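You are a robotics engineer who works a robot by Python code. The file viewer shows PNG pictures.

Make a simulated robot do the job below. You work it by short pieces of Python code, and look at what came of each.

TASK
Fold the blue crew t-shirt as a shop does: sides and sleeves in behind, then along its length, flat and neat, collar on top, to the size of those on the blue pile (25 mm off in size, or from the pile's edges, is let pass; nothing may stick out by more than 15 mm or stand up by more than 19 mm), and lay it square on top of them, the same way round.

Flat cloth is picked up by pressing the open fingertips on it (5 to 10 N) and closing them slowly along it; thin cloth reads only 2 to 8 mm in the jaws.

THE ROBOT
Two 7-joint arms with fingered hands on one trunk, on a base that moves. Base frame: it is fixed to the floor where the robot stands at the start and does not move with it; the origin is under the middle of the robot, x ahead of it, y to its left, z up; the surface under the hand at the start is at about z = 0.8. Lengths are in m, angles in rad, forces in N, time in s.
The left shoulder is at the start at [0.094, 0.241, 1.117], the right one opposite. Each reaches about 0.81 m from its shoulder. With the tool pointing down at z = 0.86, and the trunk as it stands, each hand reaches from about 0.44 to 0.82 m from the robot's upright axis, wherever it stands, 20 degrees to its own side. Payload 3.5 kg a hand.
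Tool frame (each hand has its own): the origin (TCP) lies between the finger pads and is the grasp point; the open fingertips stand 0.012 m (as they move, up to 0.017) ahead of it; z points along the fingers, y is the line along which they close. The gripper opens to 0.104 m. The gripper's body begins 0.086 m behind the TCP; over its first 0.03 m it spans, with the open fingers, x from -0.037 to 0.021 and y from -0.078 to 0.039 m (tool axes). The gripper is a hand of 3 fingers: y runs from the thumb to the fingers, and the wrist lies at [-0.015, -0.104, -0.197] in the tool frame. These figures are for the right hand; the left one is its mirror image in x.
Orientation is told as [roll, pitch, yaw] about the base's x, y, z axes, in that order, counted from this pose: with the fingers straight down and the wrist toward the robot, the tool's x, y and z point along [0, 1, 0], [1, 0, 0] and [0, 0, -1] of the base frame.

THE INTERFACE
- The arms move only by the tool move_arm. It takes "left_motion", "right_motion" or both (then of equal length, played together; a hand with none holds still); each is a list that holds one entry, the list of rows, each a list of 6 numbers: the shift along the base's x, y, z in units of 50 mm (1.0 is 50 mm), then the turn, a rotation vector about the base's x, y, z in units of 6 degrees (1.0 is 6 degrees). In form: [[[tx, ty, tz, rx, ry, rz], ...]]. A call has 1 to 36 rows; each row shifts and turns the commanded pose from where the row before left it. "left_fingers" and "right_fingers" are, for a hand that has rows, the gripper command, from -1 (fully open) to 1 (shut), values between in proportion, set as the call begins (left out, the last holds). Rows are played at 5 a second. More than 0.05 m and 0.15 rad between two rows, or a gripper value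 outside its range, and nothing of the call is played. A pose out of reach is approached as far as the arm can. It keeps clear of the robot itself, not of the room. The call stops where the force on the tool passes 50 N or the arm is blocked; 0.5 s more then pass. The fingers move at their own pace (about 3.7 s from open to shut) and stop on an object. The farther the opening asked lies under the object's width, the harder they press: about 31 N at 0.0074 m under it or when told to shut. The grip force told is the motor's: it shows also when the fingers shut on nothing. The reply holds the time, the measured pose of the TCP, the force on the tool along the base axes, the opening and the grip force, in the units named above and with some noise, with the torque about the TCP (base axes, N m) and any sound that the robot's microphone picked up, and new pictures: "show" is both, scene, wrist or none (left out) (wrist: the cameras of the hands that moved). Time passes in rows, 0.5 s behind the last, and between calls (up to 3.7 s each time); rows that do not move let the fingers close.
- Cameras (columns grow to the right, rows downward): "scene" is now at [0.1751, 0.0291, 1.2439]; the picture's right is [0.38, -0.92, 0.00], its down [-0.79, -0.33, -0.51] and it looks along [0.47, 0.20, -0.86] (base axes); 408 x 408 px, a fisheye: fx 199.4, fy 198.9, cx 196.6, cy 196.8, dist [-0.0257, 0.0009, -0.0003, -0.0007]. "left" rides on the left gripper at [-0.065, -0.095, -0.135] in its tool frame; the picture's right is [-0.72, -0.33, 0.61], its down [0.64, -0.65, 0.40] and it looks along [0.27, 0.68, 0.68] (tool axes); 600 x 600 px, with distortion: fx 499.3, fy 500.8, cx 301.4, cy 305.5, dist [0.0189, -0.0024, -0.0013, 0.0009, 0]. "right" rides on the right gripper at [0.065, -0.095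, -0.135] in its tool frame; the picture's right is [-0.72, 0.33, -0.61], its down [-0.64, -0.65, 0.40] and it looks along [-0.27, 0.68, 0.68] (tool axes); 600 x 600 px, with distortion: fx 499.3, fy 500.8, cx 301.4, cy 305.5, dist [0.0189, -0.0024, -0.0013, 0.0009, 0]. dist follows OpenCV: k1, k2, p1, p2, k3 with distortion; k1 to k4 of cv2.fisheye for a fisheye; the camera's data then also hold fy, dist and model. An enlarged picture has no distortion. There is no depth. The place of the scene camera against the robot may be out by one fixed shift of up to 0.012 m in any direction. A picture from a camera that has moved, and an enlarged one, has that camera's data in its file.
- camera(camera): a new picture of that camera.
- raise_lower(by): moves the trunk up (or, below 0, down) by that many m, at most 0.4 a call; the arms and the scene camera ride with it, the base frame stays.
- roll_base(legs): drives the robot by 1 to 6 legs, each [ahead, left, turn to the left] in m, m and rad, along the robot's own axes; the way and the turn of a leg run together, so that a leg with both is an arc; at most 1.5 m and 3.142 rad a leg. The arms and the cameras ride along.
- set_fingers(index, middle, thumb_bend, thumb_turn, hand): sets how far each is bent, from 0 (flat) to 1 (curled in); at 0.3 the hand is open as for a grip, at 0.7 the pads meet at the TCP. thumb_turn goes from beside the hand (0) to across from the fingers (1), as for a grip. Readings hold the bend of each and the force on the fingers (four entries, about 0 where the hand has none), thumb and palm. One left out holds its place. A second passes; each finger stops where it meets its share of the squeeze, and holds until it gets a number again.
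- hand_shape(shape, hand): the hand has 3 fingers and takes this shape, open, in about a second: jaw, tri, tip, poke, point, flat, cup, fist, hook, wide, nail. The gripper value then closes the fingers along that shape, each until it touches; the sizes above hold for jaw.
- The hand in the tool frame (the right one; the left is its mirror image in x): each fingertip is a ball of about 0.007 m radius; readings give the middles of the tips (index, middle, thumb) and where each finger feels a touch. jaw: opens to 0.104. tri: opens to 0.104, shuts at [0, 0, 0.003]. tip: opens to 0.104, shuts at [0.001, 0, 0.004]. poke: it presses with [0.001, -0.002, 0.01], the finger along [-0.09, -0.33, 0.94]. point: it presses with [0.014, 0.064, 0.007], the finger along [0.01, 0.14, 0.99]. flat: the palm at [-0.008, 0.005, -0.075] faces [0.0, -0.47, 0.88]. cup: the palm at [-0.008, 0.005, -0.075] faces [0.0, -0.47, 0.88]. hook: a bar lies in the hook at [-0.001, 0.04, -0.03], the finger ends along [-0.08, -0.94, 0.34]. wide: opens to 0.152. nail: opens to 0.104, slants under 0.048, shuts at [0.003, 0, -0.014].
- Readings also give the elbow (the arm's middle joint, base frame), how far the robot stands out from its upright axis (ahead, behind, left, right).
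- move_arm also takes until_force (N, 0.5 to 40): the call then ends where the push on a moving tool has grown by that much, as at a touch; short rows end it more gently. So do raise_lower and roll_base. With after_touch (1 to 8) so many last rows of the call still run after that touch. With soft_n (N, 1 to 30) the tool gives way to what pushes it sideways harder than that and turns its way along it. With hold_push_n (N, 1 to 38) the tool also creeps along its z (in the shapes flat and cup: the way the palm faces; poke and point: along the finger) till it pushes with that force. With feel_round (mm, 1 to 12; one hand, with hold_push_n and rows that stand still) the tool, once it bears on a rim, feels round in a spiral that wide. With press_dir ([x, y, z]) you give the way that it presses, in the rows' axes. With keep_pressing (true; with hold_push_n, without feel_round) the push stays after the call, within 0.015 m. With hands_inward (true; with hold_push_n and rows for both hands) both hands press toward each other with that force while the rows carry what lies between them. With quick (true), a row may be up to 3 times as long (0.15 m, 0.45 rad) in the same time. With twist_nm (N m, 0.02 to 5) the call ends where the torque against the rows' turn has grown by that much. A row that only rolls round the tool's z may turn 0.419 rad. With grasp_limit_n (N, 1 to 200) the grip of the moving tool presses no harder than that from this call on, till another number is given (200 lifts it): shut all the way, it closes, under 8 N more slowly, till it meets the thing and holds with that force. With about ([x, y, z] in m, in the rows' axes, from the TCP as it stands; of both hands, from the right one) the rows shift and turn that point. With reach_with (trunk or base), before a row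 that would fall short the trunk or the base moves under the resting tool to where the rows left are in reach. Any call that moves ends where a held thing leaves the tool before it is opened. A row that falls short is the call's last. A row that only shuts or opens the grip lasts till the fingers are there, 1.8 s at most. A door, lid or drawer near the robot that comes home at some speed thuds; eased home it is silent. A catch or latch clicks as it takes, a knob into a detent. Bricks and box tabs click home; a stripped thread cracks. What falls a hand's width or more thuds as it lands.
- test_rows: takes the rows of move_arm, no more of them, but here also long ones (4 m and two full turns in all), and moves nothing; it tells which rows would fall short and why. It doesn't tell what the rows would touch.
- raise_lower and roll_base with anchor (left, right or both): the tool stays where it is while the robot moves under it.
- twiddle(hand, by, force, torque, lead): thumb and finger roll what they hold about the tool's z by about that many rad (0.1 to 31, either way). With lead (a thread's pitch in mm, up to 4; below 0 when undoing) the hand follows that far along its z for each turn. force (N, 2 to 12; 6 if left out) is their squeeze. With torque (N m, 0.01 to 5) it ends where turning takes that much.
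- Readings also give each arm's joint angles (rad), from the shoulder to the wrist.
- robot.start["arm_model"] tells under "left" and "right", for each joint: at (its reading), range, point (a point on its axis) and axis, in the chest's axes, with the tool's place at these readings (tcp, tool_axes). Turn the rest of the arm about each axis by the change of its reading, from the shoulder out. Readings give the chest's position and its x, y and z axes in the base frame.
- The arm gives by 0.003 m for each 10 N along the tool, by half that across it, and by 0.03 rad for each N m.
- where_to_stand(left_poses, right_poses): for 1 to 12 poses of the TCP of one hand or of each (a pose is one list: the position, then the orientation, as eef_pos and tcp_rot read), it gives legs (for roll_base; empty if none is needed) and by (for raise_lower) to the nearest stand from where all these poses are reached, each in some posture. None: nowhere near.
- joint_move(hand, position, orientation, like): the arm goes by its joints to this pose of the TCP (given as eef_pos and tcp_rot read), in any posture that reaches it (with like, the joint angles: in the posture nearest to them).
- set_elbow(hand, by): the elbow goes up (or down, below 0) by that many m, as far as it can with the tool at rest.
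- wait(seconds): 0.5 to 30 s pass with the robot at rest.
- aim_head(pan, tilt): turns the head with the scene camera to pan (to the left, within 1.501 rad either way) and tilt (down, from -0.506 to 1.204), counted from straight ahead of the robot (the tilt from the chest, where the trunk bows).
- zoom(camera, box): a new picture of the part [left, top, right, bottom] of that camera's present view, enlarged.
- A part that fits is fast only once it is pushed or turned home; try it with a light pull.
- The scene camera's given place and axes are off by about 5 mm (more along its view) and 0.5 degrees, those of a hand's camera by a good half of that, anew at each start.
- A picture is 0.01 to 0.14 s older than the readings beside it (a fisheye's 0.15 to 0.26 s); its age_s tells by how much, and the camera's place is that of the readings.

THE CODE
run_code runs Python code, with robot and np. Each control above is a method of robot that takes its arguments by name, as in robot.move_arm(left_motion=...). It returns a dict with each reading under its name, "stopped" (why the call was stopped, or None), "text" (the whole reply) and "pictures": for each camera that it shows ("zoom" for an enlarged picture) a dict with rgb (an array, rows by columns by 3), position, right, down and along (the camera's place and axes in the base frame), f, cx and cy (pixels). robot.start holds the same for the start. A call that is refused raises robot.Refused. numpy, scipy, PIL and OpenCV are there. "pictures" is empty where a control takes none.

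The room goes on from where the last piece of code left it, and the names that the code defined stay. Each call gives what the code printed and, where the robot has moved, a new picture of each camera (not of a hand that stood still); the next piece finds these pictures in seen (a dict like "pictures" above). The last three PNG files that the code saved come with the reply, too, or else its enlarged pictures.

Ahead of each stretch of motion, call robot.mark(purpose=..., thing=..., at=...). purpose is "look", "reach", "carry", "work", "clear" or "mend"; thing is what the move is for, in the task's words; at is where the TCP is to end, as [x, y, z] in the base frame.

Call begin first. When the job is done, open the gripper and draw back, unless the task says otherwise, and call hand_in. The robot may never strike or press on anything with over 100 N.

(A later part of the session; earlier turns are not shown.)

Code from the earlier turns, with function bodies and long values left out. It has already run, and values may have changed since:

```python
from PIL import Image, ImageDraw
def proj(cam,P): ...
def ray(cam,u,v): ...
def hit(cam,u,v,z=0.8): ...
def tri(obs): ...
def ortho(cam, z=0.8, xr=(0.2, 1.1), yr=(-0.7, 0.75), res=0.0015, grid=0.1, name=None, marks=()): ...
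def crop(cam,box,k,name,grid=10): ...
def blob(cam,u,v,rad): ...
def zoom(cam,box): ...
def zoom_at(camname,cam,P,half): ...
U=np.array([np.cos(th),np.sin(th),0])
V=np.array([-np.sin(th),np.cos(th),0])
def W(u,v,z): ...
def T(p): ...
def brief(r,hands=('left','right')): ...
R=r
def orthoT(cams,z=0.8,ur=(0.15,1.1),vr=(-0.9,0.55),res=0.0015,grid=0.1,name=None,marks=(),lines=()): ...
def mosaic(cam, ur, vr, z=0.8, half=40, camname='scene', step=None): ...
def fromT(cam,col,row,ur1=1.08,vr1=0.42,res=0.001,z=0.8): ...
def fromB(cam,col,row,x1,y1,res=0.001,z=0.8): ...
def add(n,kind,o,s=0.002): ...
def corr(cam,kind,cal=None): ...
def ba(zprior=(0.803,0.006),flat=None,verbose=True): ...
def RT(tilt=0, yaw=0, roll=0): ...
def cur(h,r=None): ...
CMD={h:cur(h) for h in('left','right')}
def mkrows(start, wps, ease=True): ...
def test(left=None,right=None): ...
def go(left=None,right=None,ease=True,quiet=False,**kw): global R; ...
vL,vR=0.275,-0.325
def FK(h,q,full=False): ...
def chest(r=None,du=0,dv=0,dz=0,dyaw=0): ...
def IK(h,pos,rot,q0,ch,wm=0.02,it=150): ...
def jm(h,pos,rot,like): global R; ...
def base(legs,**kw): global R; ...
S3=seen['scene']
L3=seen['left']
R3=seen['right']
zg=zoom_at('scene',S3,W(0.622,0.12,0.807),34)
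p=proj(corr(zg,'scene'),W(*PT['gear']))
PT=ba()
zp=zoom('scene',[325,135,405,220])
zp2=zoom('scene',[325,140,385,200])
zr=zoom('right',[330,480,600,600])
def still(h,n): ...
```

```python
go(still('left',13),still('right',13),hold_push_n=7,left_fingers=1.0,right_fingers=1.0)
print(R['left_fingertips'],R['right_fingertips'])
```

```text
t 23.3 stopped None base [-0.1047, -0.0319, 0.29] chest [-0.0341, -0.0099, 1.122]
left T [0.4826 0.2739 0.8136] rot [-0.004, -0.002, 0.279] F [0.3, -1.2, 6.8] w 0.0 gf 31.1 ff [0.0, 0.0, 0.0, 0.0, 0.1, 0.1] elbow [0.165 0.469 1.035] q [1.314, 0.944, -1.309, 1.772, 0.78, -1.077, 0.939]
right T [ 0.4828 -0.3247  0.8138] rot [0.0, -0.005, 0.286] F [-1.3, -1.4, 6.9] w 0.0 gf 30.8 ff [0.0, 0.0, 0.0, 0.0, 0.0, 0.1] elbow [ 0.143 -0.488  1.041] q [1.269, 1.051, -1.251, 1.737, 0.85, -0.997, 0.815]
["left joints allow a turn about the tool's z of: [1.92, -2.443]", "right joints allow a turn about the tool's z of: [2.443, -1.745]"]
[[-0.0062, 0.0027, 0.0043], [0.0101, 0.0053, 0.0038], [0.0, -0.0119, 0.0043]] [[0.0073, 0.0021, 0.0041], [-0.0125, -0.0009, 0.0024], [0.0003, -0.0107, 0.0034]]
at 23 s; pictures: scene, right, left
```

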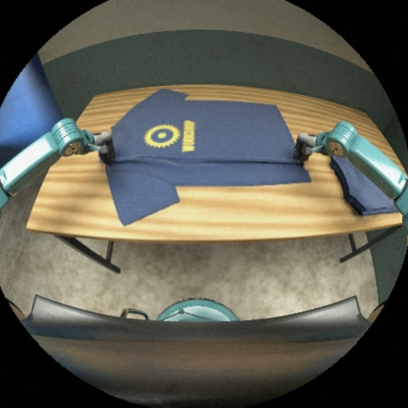

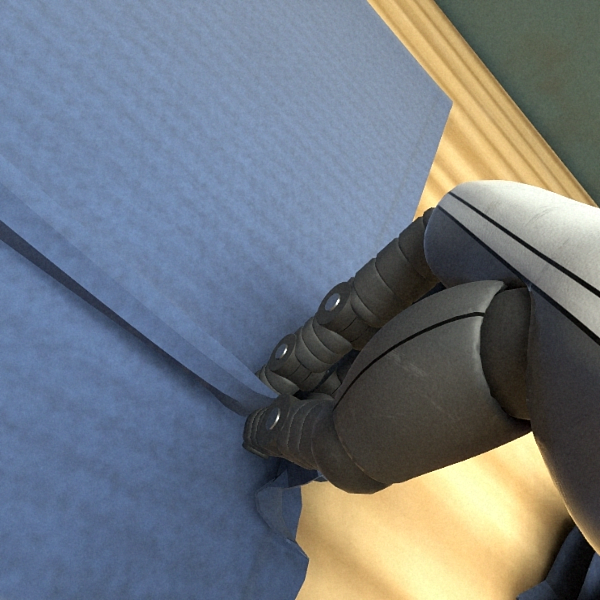

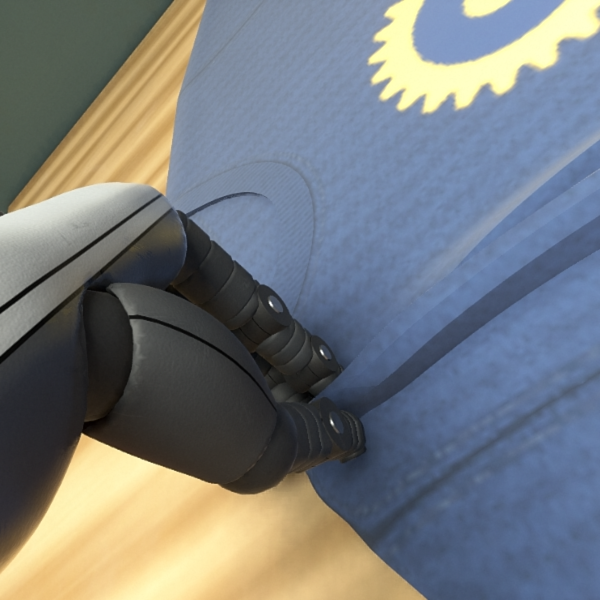

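```python
za=zoom('scene',[90,80,330,260]); 
robot.mark(purpose='work',thing='blue t-shirt, fold near side and sleeve under',at=list(W(0.39,vL,0.83)))
go([(W(0.487,vL+0.001,0.83),RT(),3),(W(0.54,vL+0.003,0.90),RT(),7)],[(W(0.487,vR-0.001,0.83),RT(),3),(W(0.54,vR-0.003,0.90),RT(),7)])
zb=zoom('scene',[90,70,330,250])
def up(c,name,k=2): Image.fromarray(c['rgb']).resize((int(c['rgb'].shape[1]*k),int(c['rgb'].shape[0]*k)),Image.BICUBIC).save(name)
up(za,'a.png');up(zb,'b.png')
```

```text
t 25.7 stopped None base [-0.1047, -0.0319, 0.29] chest [-0.033, -0.0095, 1.1218]
left T [0.5393 0.2787 0.8959] rot [-0.002, 0.003, 0.281] F [-0.1, -1.2, -0.3] w 0.0 gf 30.5 ff [0.0, 0.0, 0.0, 0.0, 0.1, 0.0] elbow [0.201 0.445 1.064] q [1.492, 0.827, -1.227, 1.55, 0.965, -1.196, 0.724]
right T [ 0.5392 -0.3284  0.8964] rot [0.0, 0.009, 0.284] F [0.4, 0.4, -0.4] w 0.0 gf 31.3 ff [0.0, 0.1, 0.1, 0.1, 0.0, 0.0] elbow [ 0.185 -0.462  1.065] q [1.461, 0.915, -1.173, 1.506, 1.028, -1.157, 0.593]
["left joints allow a turn about the tool's z of: [1.396, -1.92]", "right joints allow a turn about the tool's z of: [1.92, -1.222]"]
at 26 s; pictures: scene, right, left, a.png, b.png
```

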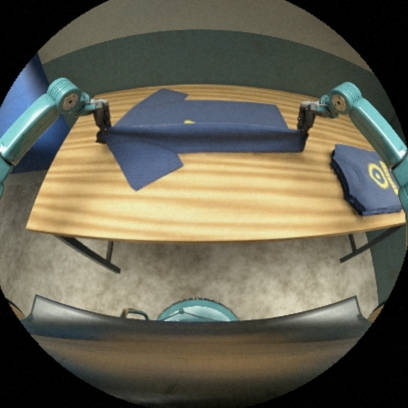

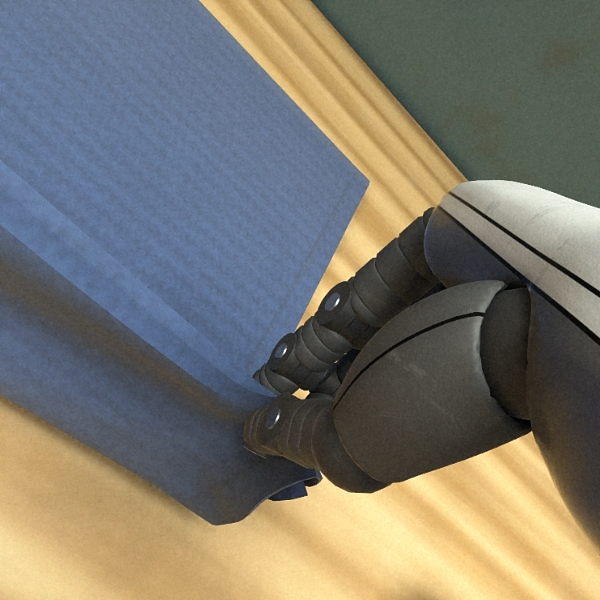

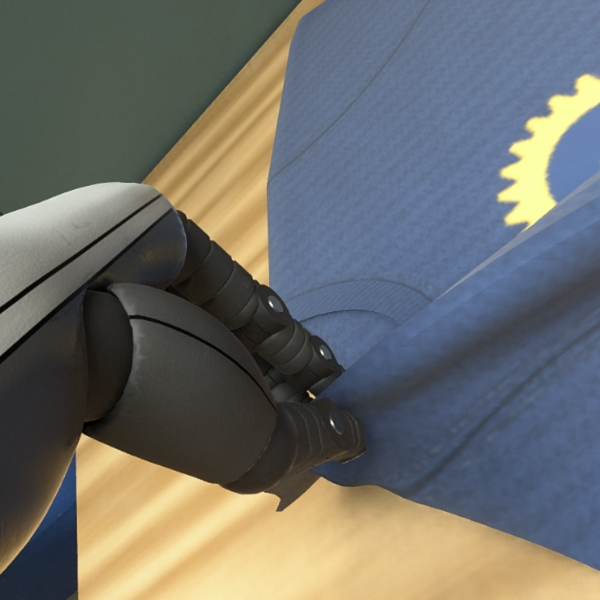

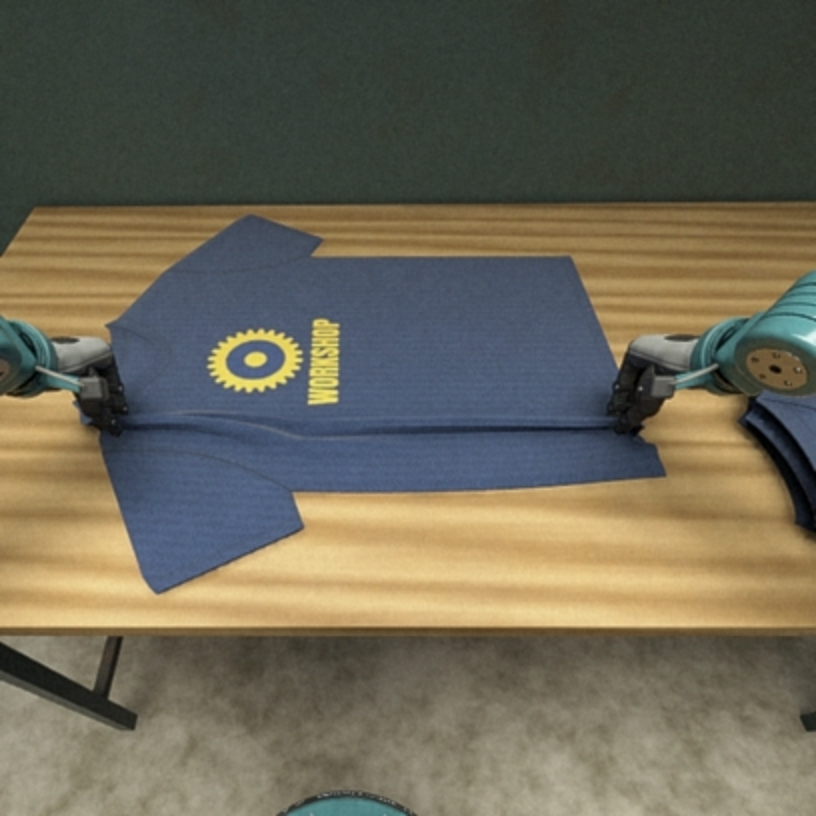

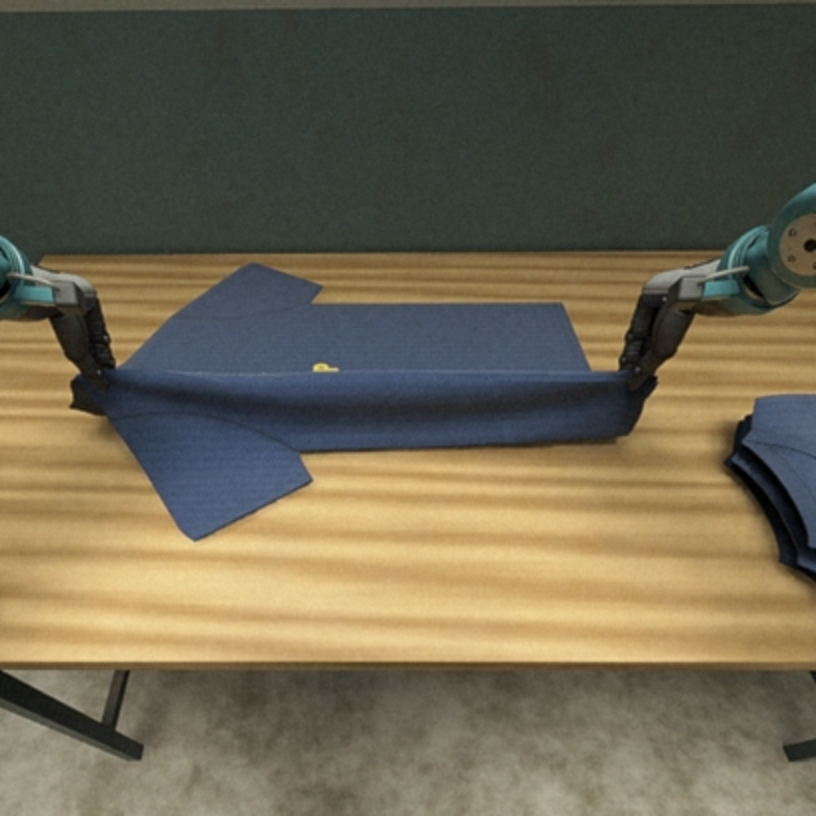

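```python
vl,vr=vL+0.004,vR-0.004
f=lambda v:[(W(0.655,v,1.052),RT(12),13)]
test(f(vl),f(vr))
go(f(vl),f(vr))
zb=zoom('scene',[80,40,320,240]); up(zb,'b.png')
```

```text
every row is in reach
left fingertips at the last pose, as now bent (base frame): [[0.556, 0.448, 1.044], [0.553, 0.465, 1.045], [0.54, 0.449, 1.041]]
right fingertips at the last pose, as now bent (base frame): [[0.722, -0.125, 1.045], [0.724, -0.144, 1.046], [0.711, -0.134, 1.043]]
t 33.1 stopped None base [-0.1047, -0.0319, 0.29] chest [-0.0323, -0.0092, 1.1201]
left T [0.6549 0.2792 1.047 ] rot [0.002, -0.204, 0.284] F [0.3, -0.8, -0.9] w 0.0 gf 31.1 ff [0.0, 0.0, 0.0, 0.0, 0.1, 0.0] elbow [0.258 0.37  1.13 ] q [1.785, 0.527, -1.15, 0.97, 0.995, -1.134, 0.415]
right T [ 0.6545 -0.3288  1.0484] rot [0.004, -0.201, 0.284] F [0.1, 1.1, -0.9] w 0.0 gf 31.0 ff [0.1, 0.0, 0.0, 0.0, 0.1, 0.0] elbow [ 0.251 -0.387  1.13 ] q [1.785, 0.595, -1.117, 0.909, 1.063, -1.112, 0.279]
["left joints allow a turn about the tool's z of: [0.524, -1.047]", "right joints allow a turn about the tool's z of: [1.047, -0.524]"]
at 33 s; pictures: scene, right, left, b.png
```

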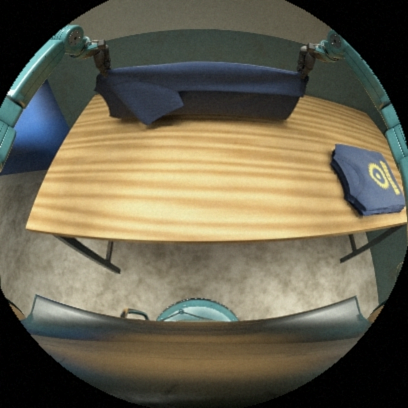

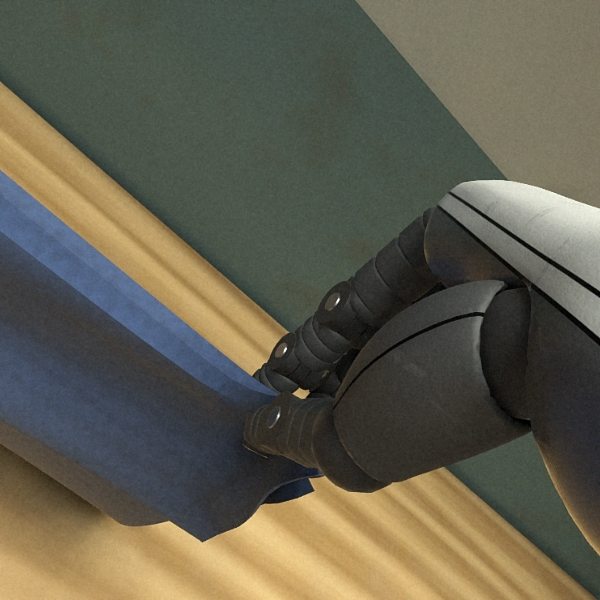

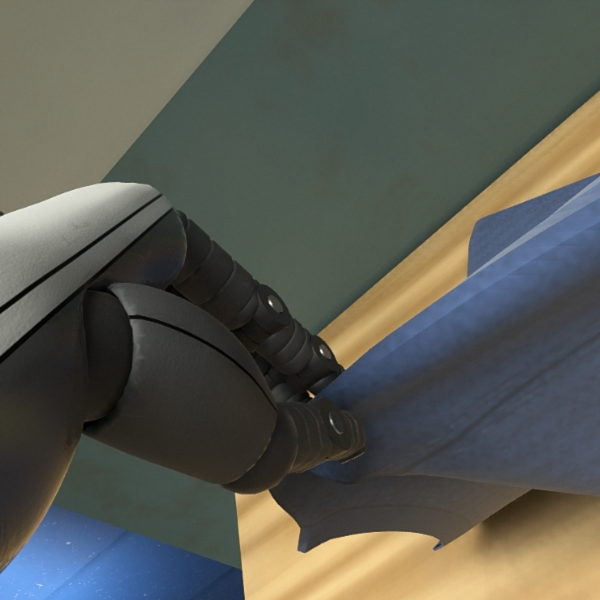

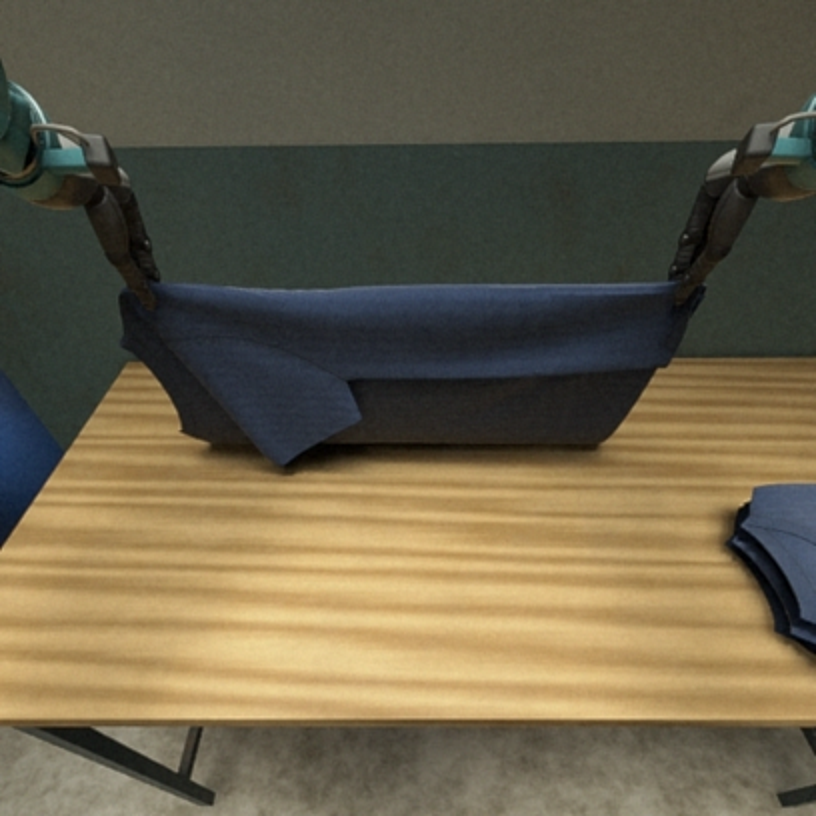

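```python
def hitu(cam,u_,v_,uu):
    d=ray(cam,u_,v_); p=np.asarray(cam['position']); return p+d*(uu-p@U)/(d@U)
def hitv(cam,u_,v_,vv):
    d=ray(cam,u_,v_); p=np.asarray(cam['position']); return p+d*(vv-p@V)/(d@V)
c=corr(zb,'scene')
for n,p in dict(tip=(283,466),low=(361,419),pit=(349,380),edge=(520,377),hem=(668,365),ridge=(420,285),foot=(420,443)).items():
    p=(p[0]/2,p[1]/2); print(n,T(hit(c,*p,0.802)).round(3),[T(hitu(c,*p,uu)).round(3) for uu in(0.62,0.655)])
zc=zoom('scene',[115,85,195,145]); up(zc,'a.png')
```

```text
tip [0.666 0.179 0.802] [array([0.62 , 0.165, 0.836]), array([0.655, 0.176, 0.81 ])]
low [0.8   0.055 0.802] [array([0.62 , 0.041, 0.91 ]), array([0.655, 0.044, 0.889])]
pit [0.937 0.084 0.802] [array([0.62 , 0.053, 0.962]), array([0.655, 0.057, 0.944])]
edge [ 0.944 -0.26   0.802] [array([ 0.62 , -0.163,  0.964]), array([ 0.655, -0.174,  0.946])]
hem [ 0.988 -0.573  0.802] [array([ 0.62 , -0.343,  0.977]), array([ 0.655, -0.365,  0.96 ])]
ridge [ 1.413 -0.077  0.802] [array([ 0.62 , -0.032,  1.059]), array([ 0.655, -0.034,  1.048])]
foot [ 0.727 -0.05   0.802] [array([ 0.62 , -0.042,  0.873]), array([ 0.655, -0.045,  0.85 ])]
at 37 s; pictures: a.png
```

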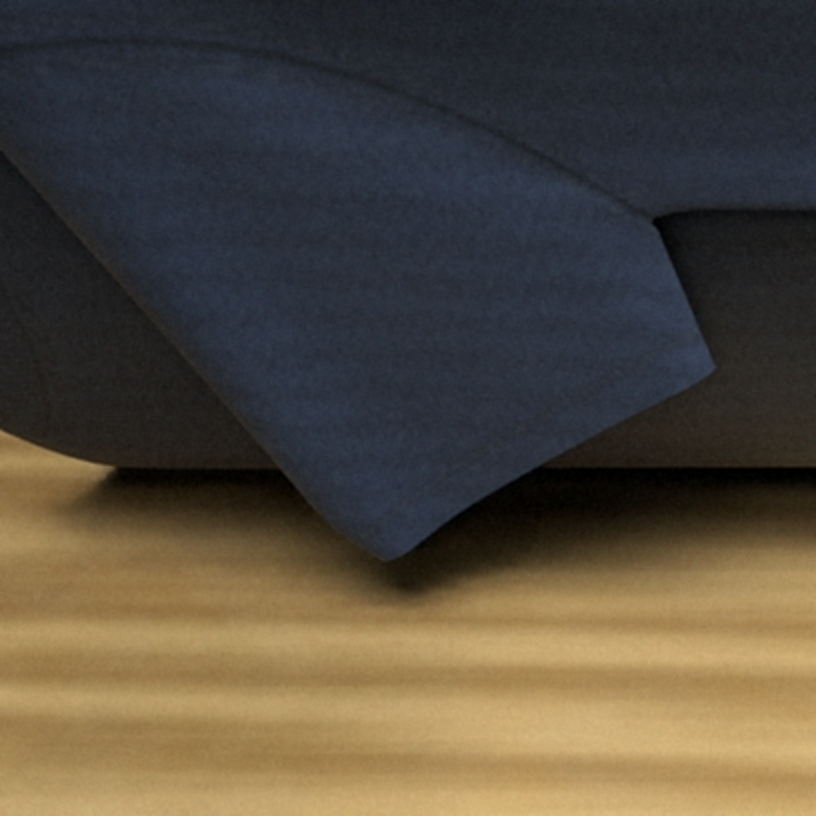

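```python
f=lambda v:[(W(0.60,v,1.015),RT(14),5),(W(0.545,v,0.955),RT(17),5),(W(0.49,v,0.89),RT(20),6),(W(0.435,v,0.85),RT(23),5),(W(0.385,v,0.828),RT(25),6)]
test(f(vl),f(vr))
go(f(vl),f(vr))
zb=zoom('scene',[70,90,330,260]); up(zb,'b.png')
S=robot.camera(camera='scene')['pictures']['scene']
orthoT([corr(S,'scene'),corr(zb,'scene')],z=0.806,name='a.png',ur=(0.2,1.0),vr=(-0.45,0.45),res=0.001,grid=0.05)
```

```text
every row is in reach
left fingertips at the last pose, as now bent (base frame): [[0.297, 0.372, 0.821], [0.294, 0.389, 0.822], [0.282, 0.374, 0.815]]
right fingertips at the last pose, as now bent (base frame): [[0.463, -0.201, 0.821], [0.465, -0.22, 0.822], [0.454, -0.21, 0.817]]
t 43.8 stopped None base [-0.1047, -0.0319, 0.29] chest [-0.0326, -0.0094, 1.1209]
left T [0.3845 0.2793 0.8234] rot [0.0, -0.431, 0.284] F [0.6, -1.1, -0.6] w 0.0 gf 30.8 ff [0.0, 0.1, 0.0, 0.0, 0.1, 0.0] elbow [0.063 0.522 1.035] q [0.908, 1.278, -1.292, 2.349, -0.124, -1.052, 1.55]
right T [ 0.384  -0.329   0.8238] rot [0.004, -0.428, 0.281] F [0.0, 1.0, -0.3] w 0.0 gf 31.1 ff [0.0, 0.0, 0.0, 0.0, 0.1, 0.1] elbow [ 0.033 -0.536  1.067] q [0.798, 1.436, -1.187, 2.3, -0.134, -0.857, 1.616]
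["left joints allow a turn about the tool's z of: [0.698, -1.571]", "right joints allow a turn about the tool's z of: [1.745, -0.524]"]
at 44 s; pictures: scene, right, left, b.png, a.png
```

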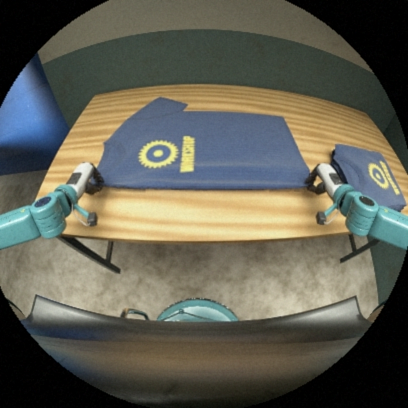

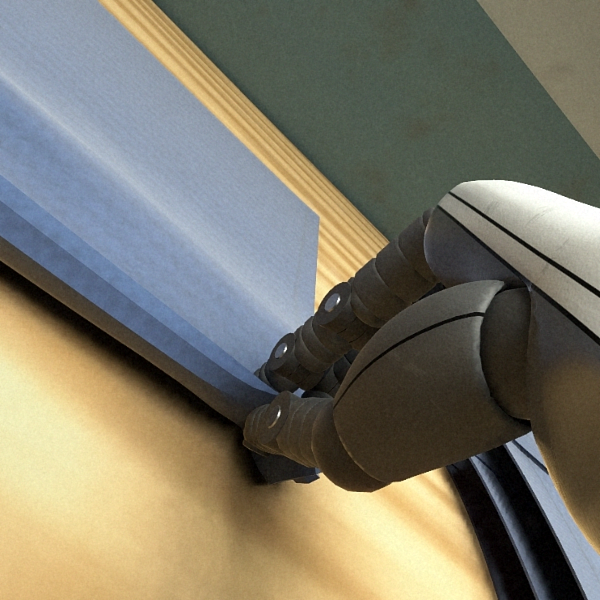

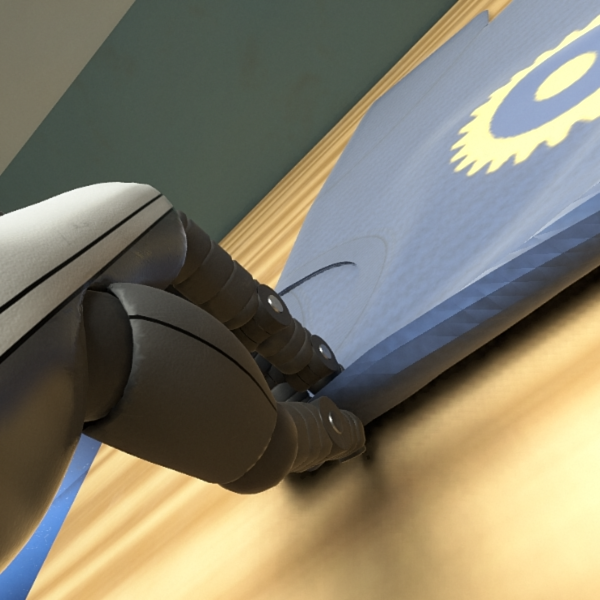

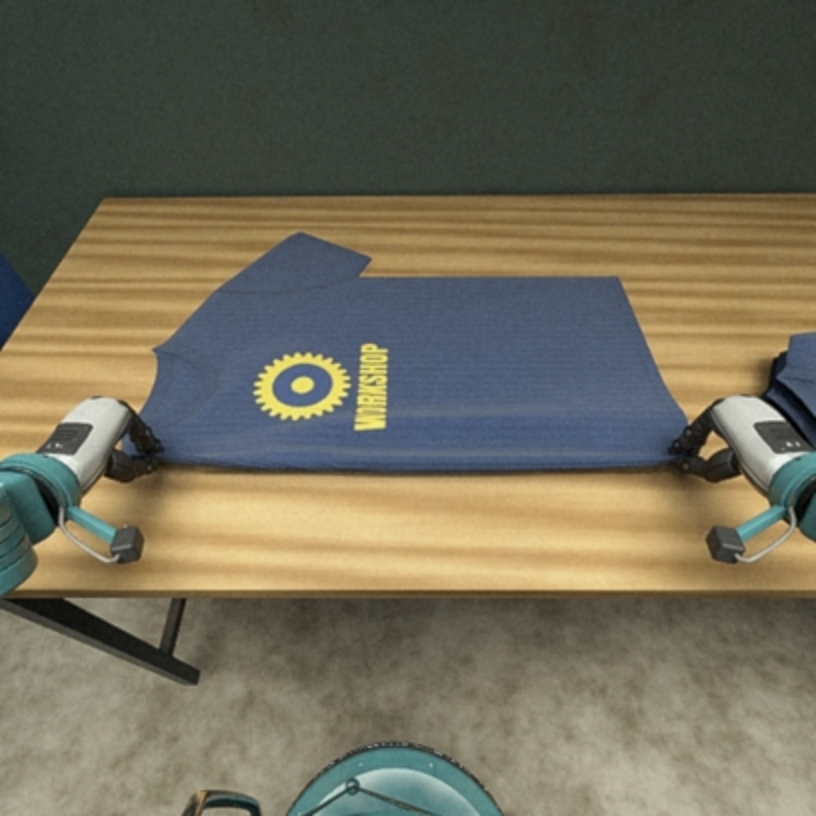

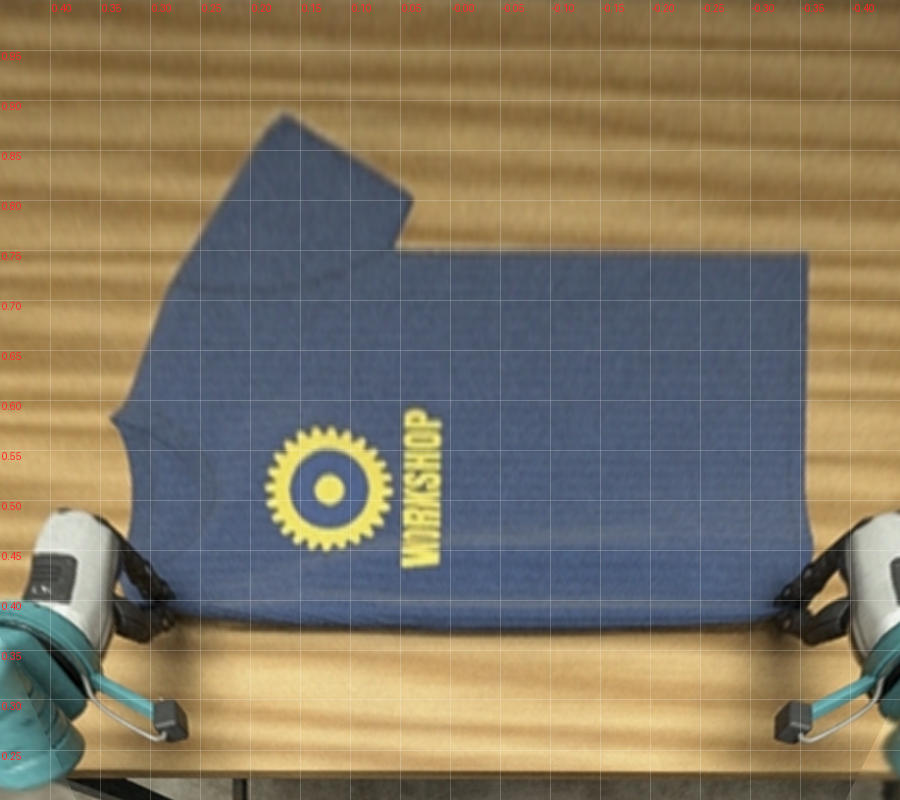

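```python
robot.mark(purpose='clear',thing='blue t-shirt, near fold',at=list(W(0.40,vL,0.93)))
f=lambda v,s:[(W(0.383,v,0.831),RT(25),6),(W(0.362,v+s*0.004,0.858),RT(20),5),(W(0.39,v+s*0.004,0.93),RT(5),6)]
test(f(vl,1),f(vr,-1))
go(f(vl,1),f(vr,-1),left_fingers=0.3,right_fingers=0.3)
zb=zoom('scene',[70,90,330,260]); up(zb,'b.png')
S=robot.camera(camera='scene')['pictures']['scene']
M=mosaic(S,(0.33,0.9),(-0.38,0.36))
orthoT([corr(c,'scene') for c in [S,zb]+M],z=0.807,name='a.png',ur=(0.2,1.0),vr=(-0.45,0.45),res=0.001,grid=0.05)
```

```text
every row is in reach
left fingertips at the last pose, as now bent (base frame): [[0.3, 0.378, 0.922], [0.297, 0.394, 0.922], [0.284, 0.379, 0.92]]
right fingertips at the last pose, as now bent (base frame): [[0.468, -0.203, 0.922], [0.47, -0.221, 0.923], [0.458, -0.212, 0.922]]
t 48.5 stopped None base [-0.1047, -0.0319, 0.29] chest [-0.0327, -0.0094, 1.121]
left T [0.3892 0.2839 0.9254] rot [0.0, -0.084, 0.285] F [0.3, -0.1, -0.1] w 0.037 gf 0.1 ff [0.0, 0.1, 0.0, 0.0, 0.0, 0.0] elbow [0.099 0.519 1.081] q [1.374, 1.25, -1.133, 2.302, 0.885, -1.309, 1.063]
right T [ 0.3887 -0.3331  0.9262] rot [0.002, -0.08, 0.283] F [0.8, -0.3, -1.1] w 0.0379 gf 0.0 ff [0.0, 0.0, 0.0, 0.0, 0.1, 0.0] elbow [ 0.06  -0.533  1.091] q [1.22, 1.398, -0.977, 2.251, 0.97, -1.18, 0.916]
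["left joints allow a turn about the tool's z of: [3.84, -1.92]", "right joints allow a turn about the tool's z of: [2.094, -3.665]"]
at 49 s; pictures: scene, right, left, b.png, a.png
```

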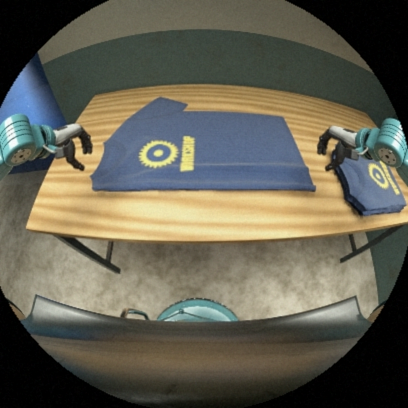

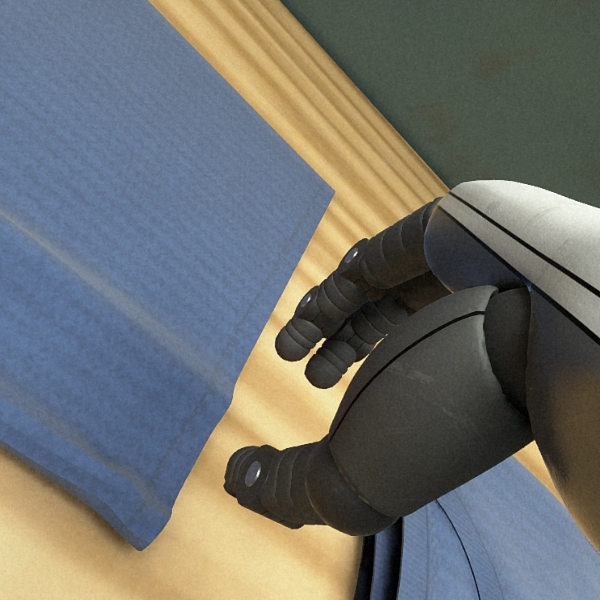

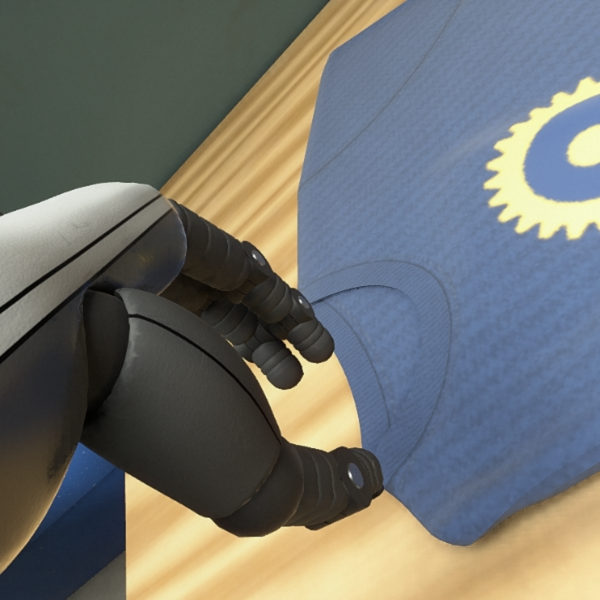

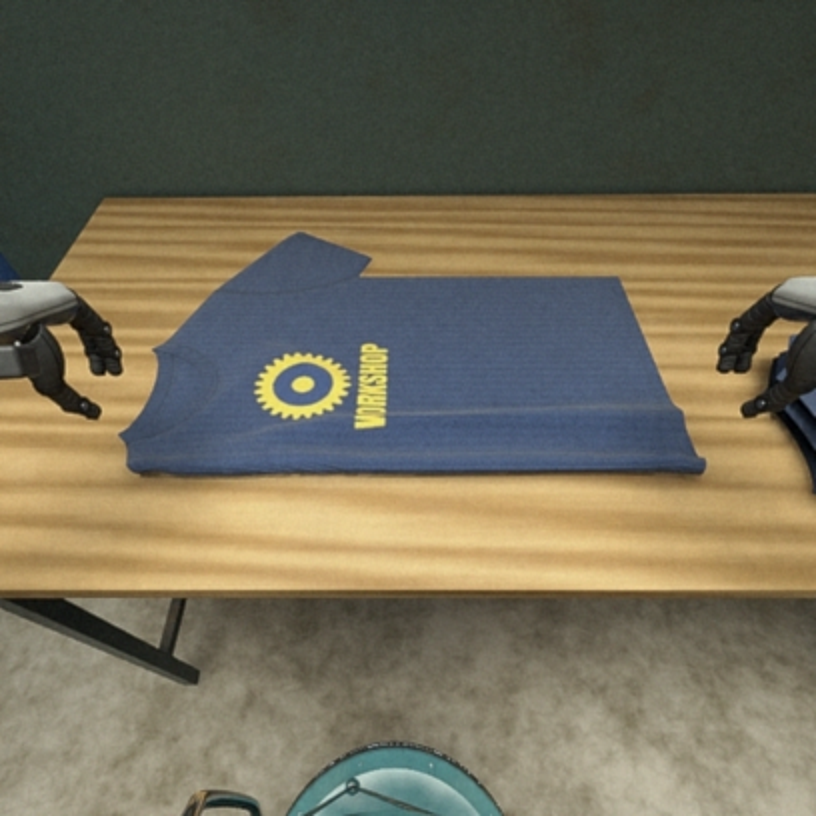

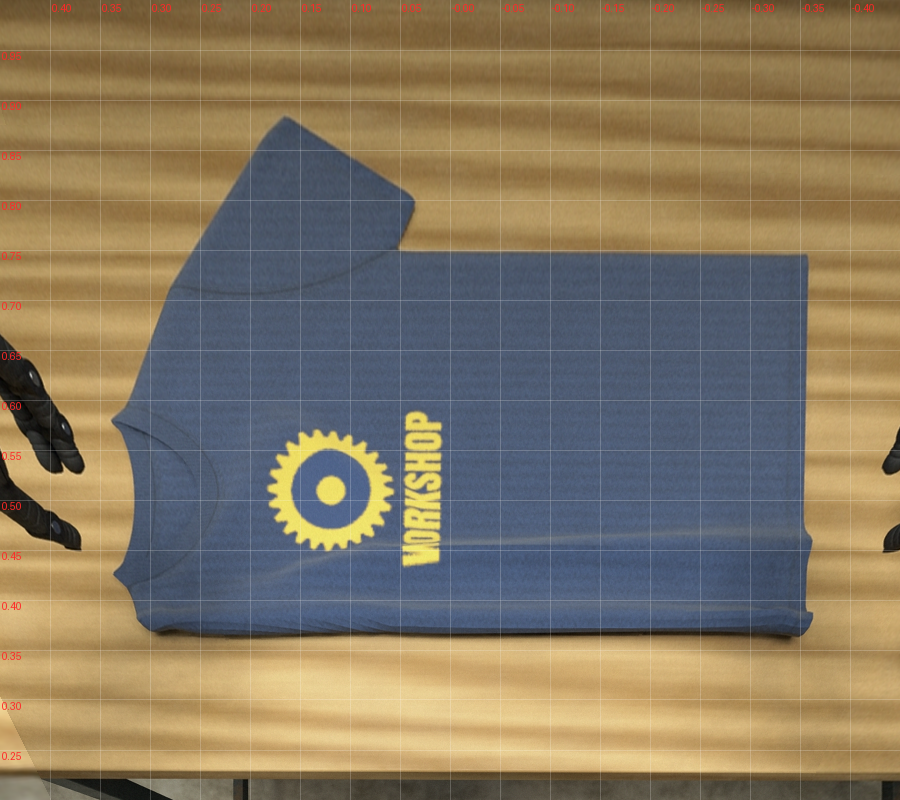

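```python
uL,uR=0.654,0.649
robot.mark(purpose='reach',thing='blue t-shirt, far fold line',at=list(W(uL,vL,0.814)))
base([[0.10,0,0]])
fl=[(W(uL-0.02,vL,0.885),RT(),9),(W(uL,vL,0.829),RT(),6)]; fr=[(W(uR-0.02,vR,0.885),RT(),9),(W(uR,vR,0.829),RT(),6)]
test(fl,fr)
go(fl,fr,left_fingers=0.0,right_fingers=0.0)
S=robot.camera(camera='scene')['pictures']['scene']
M=mosaic(S,(0.33,0.9),(-0.38,0.36))
orthoT([corr(c,'scene') for c in [S]+M],z=0.805,name='a.png',ur=(0.2,1.0),vr=(-0.45,0.45),res=0.001,grid=0.05)
```

```text
t 50.0 stopped None base [-0.0043, -0.0029, 0.288] chest [0.0662, 0.0199, 1.121]
left T [0.4923 0.2843 0.925 ] rot [0.0, -0.084, 0.285] F [0.2, 0.7, -0.4] w 0.037 gf 0.0 ff [0.0, 0.0, 0.0, 0.0, 0.0, 0.0] elbow [0.201 0.52  1.081] q [1.374, 1.25, -1.134, 2.302, 0.883, -1.309, 1.065]
right T [ 0.4918 -0.3327  0.9258] rot [0.002, -0.08, 0.283] F [0.2, -0.4, 0.2] w 0.0379 gf 0.0 ff [0.0, 0.1, 0.0, 0.1, 0.0, 0.0] elbow [ 0.162 -0.533  1.091] q [1.22, 1.398, -0.977, 2.251, 0.969, -1.18, 0.918]
every row is in reach
left fingertips at the last pose, as now bent (base frame): [[0.576, 0.449, 0.825], [0.572, 0.465, 0.825], [0.525, 0.44, 0.826]]
right fingertips at the last pose, as now bent (base frame): [[0.737, -0.117, 0.825], [0.741, -0.133, 0.825], [0.689, -0.137, 0.826]]
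t 53.4 stopped None base [-0.0038, -0.0027, 0.288] chest [0.0663, 0.0199, 1.1206]
left T [0.6543 0.2746 0.8292] rot [-0.003, -0.005, 0.283] F [-0.6, -0.4, 0.3] w 0.0504 gf 0.1 ff [0.0, 0.0, 0.0, 0.0, 0.0, 0.0] elbow [0.307 0.431 1.029] q [1.356, 0.764, -1.21, 1.45, 0.853, -1.073, 0.726]
right T [ 0.649  -0.3251  0.8294] rot [0.0, -0.002, 0.284] F [-0.3, -0.4, -0.1] w 0.0506 gf 0.1 ff [0.1, 0.1, 0.0, 0.1, 0.1, 0.0] elbow [ 0.286 -0.449  1.022] q [1.265, 0.853, -1.072, 1.44, 0.895, -1.059, 0.581]
["left joints allow a turn about the tool's z of: [1.222, -1.745]", "right joints allow a turn about the tool's z of: [1.745, -1.222]"]
at 53 s; pictures: scene, right, left, a.png
```

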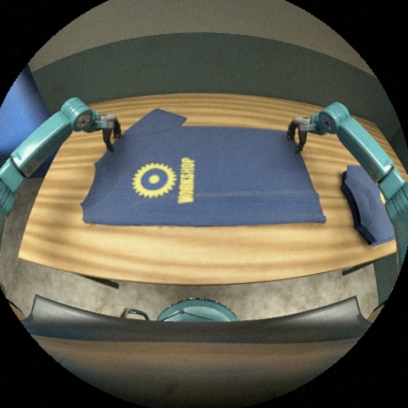

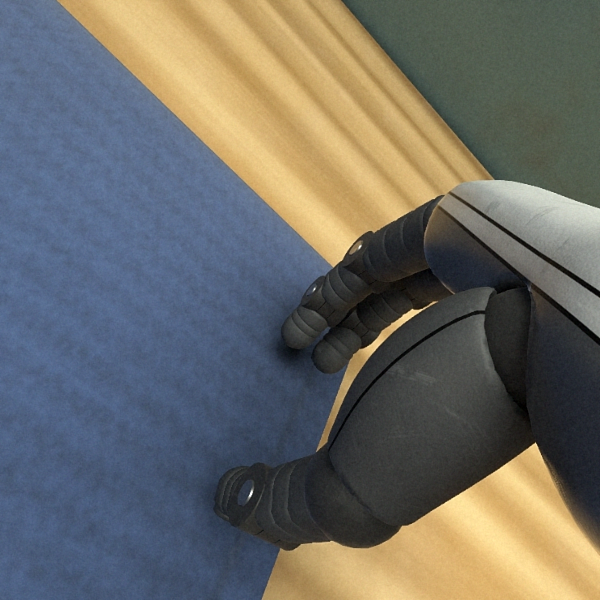

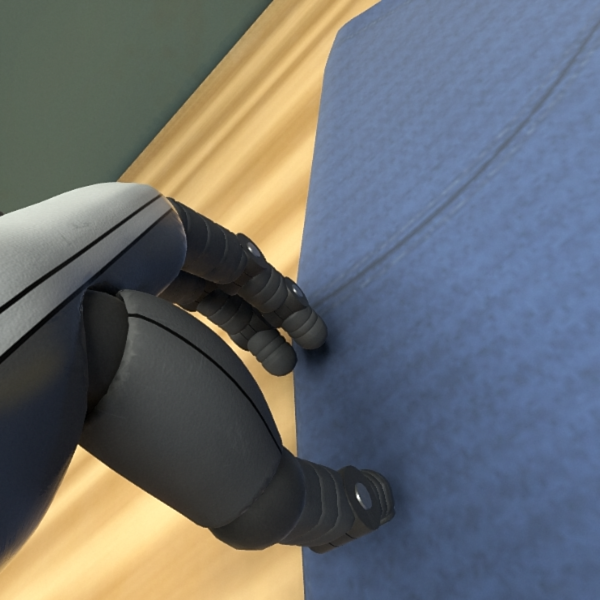

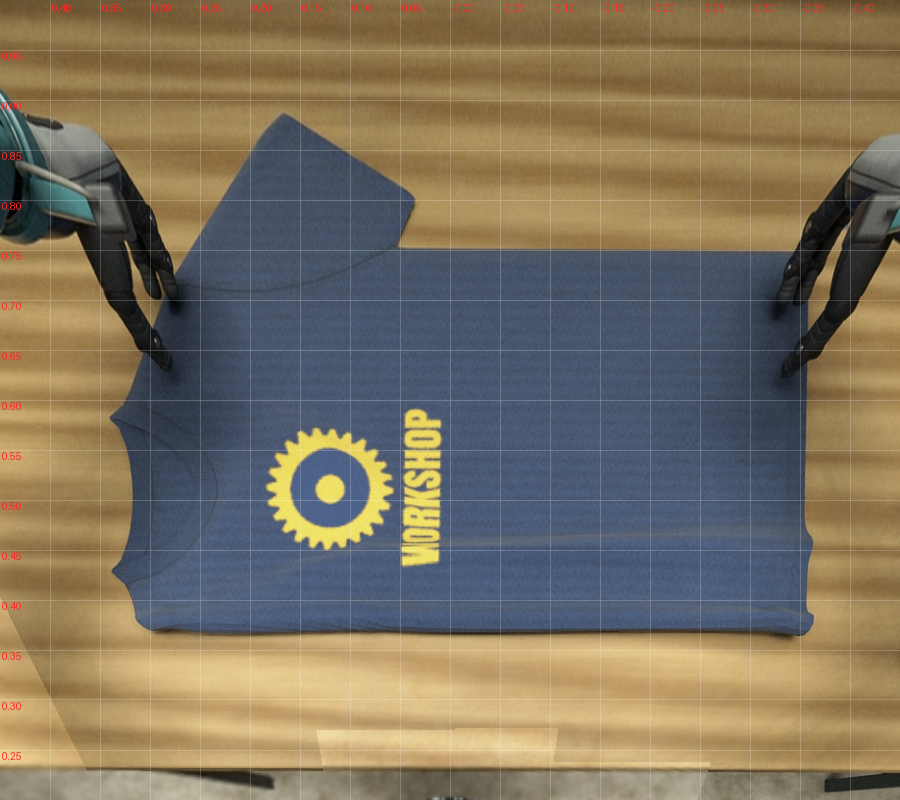

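```python
vL2=0.269; uR=0.652
fl=[(W(uL,vL2,0.823),RT(),2),(W(uL,vL2,0.823),RT(),5)]; fr=[(W(uR,vR,0.823),RT(),2),(W(uR,vR,0.823),RT(),5)]
go(fl,fr,hold_push_n=7)
def shift(h,du,n,n2): 
    p=CMD[h][0]+W(du,0,0); return [(p,CMD[h][1],n),(p,CMD[h][1],n2)]
robot.mark(purpose='work',thing='blue t-shirt, fold far side and sleeve under',at=list(W(0.63,vL2,0.828)))
go(shift('left',-0.024,10,3),shift('right',-0.024,10,3),ease=False,hold_push_n=7,left_fingers=1.0,right_fingers=1.0)
print(R['left_fingertips'],R['right_fingertips'])
S=robot.camera(camera='scene')['pictures']['scene']
M=mosaic(S,(0.33,0.9),(-0.38,0.36))
orthoT([corr(c,'scene') for c in [S]+M],z=0.805,name='a.png',ur=(0.2,1.0),vr=(-0.45,0.45),res=0.001,grid=0.05)
```

```text
t 55.0 stopped None base [-0.0038, -0.0027, 0.288] chest [0.0649, 0.0195, 1.1209]
left T [0.6546 0.2686 0.8131] rot [-0.003, -0.01, 0.283] F [-1.5, 0.3, 7.5] w 0.0518 gf 0.1 ff [0.1, 0.0, 0.1, 0.0, 0.0, 0.0] elbow [0.308 0.426 1.02 ] q [1.325, 0.742, -1.215, 1.429, 0.819, -1.044, 0.744]
right T [ 0.6523 -0.3245  0.8138] rot [0.002, -0.007, 0.284] F [0.4, -1.4, 7.1] w 0.0512 gf 0.0 ff [0.0, 0.0, 0.1, 0.0, 0.0, 0.0] elbow [ 0.289 -0.445  1.015] q [1.243, 0.829, -1.075, 1.398, 0.874, -1.019, 0.574]
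["left joints allow a turn about the tool's z of: [1.222, -1.571]", "right joints allow a turn about the tool's z of: [1.745, -1.047]"]
t 58.1 stopped None base [-0.0038, -0.0027, 0.288] chest [0.0653, 0.0197, 1.1207]
left T [0.6313 0.2683 0.8139] rot [-0.003, -0.012, 0.283] F [2.0, 0.0, 6.9] w 0.0 gf 30.8 ff [0.1, 0.0, 0.0, 0.0, 0.1, 0.0] elbow [0.294 0.441 1.019] q [1.293, 0.808, -1.206, 1.564, 0.789, -1.075, 0.808]
right T [ 0.6288 -0.3245  0.8142] rot [0.003, -0.007, 0.284] F [0.9, 1.0, 7.7] w 0.0 gf 30.9 ff [0.0, 0.0, 0.0, 0.0, 0.0, 0.1] elbow [ 0.271 -0.46   1.015] q [1.199, 0.902, -1.065, 1.532, 0.855, -1.037, 0.641]
["left joints allow a turn about the tool's z of: [1.396, -1.92]", "right joints allow a turn about the tool's z of: [1.92, -1.396]"]
[[-0.0058, 0.003, 0.0037], [0.0099, 0.0046, 0.0047], [-0.0006, -0.0111, 0.0041]] [[0.0061, 0.001, 0.0039], [-0.0108, 0.0019, 0.004], [-0.0002, -0.0119, 0.003]]
at 58 s; pictures: scene, right, left, a.png
```

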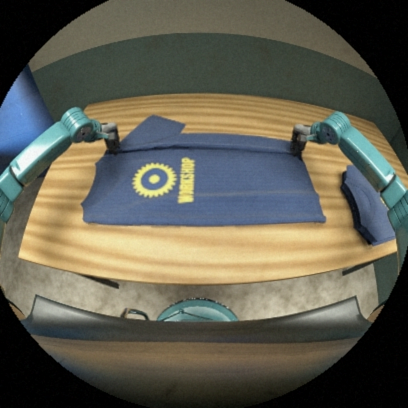

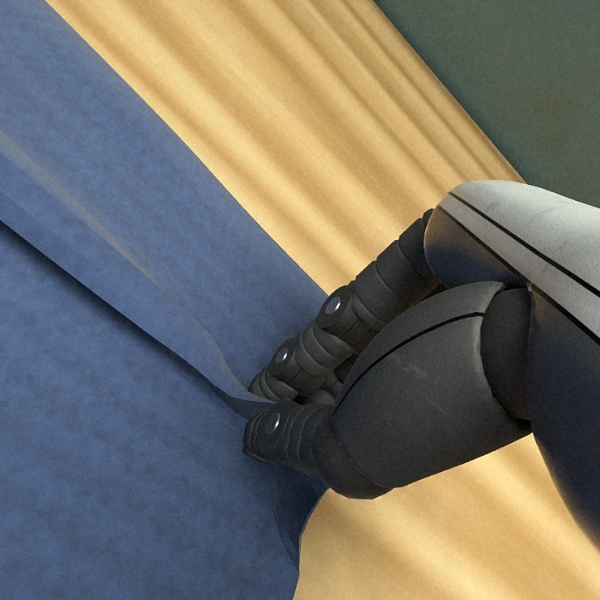

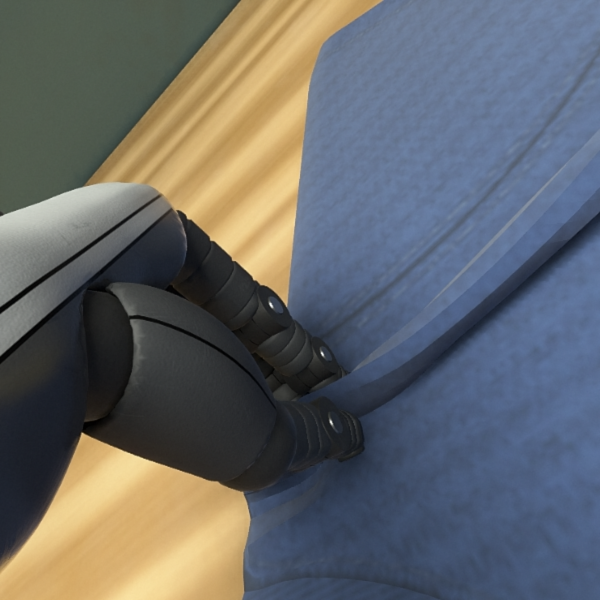

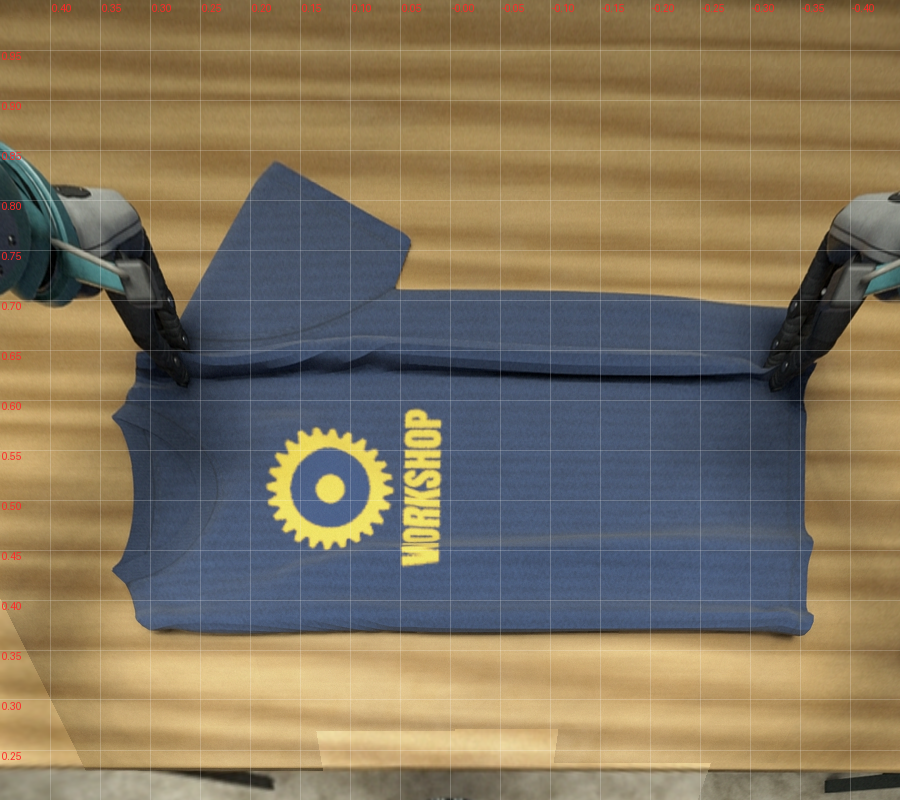

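```python
vl,vr=vL2+0.003,vR-0.003
f=lambda v:[(W(0.617,v,0.84),RT(),4),(W(0.565,v,0.908),RT(-3),5),(W(0.52,v,0.96),RT(-7),4),(W(0.47,v,1.012),RT(-11),4),(W(0.405,v,1.058),RT(-15),7)]
test(f(vl),f(vr))
go(f(vl),f(vr))
zb=zoom('scene',[40,60,360,300]); up(zb,'b.png')
```

```text
every row is in reach
left fingertips at the last pose, as now bent (base frame): [[0.314, 0.369, 1.048], [0.31, 0.385, 1.047], [0.299, 0.371, 1.052]]
right fingertips at the last pose, as now bent (base frame): [[0.478, -0.196, 1.049], [0.482, -0.213, 1.049], [0.467, -0.206, 1.053]]
t 63.5 stopped None base [-0.0038, -0.0027, 0.288] chest [0.0661, 0.0199, 1.1209]
left T [0.4043 0.2721 1.0529] rot [0.004, 0.267, 0.29] F [0.8, -0.8, -0.2] w 0.0 gf 31.0 ff [0.0, 0.0, 0.0, 0.1, 0.0, 0.0] elbow [0.237 0.504 1.141] q [1.84, 1.129, -1.035, 2.211, 1.609, -1.85, 1.051]
right T [ 0.4036 -0.3281  1.0527] rot [-0.005, 0.264, 0.285] F [-0.6, 1.1, -0.5] w 0.0 gf 31.2 ff [0.0, 0.0, 0.1, 0.1, 0.0, 0.0] elbow [ 0.202 -0.522  1.119] q [1.609, 1.267, -0.778, 2.169, 1.581, -1.88, 0.84]
["left joints allow a turn about the tool's z of: [2.793, -2.443]", "right joints allow a turn about the tool's z of: [2.094, -2.443]"]
at 64 s; pictures: scene, right, left, b.png
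```

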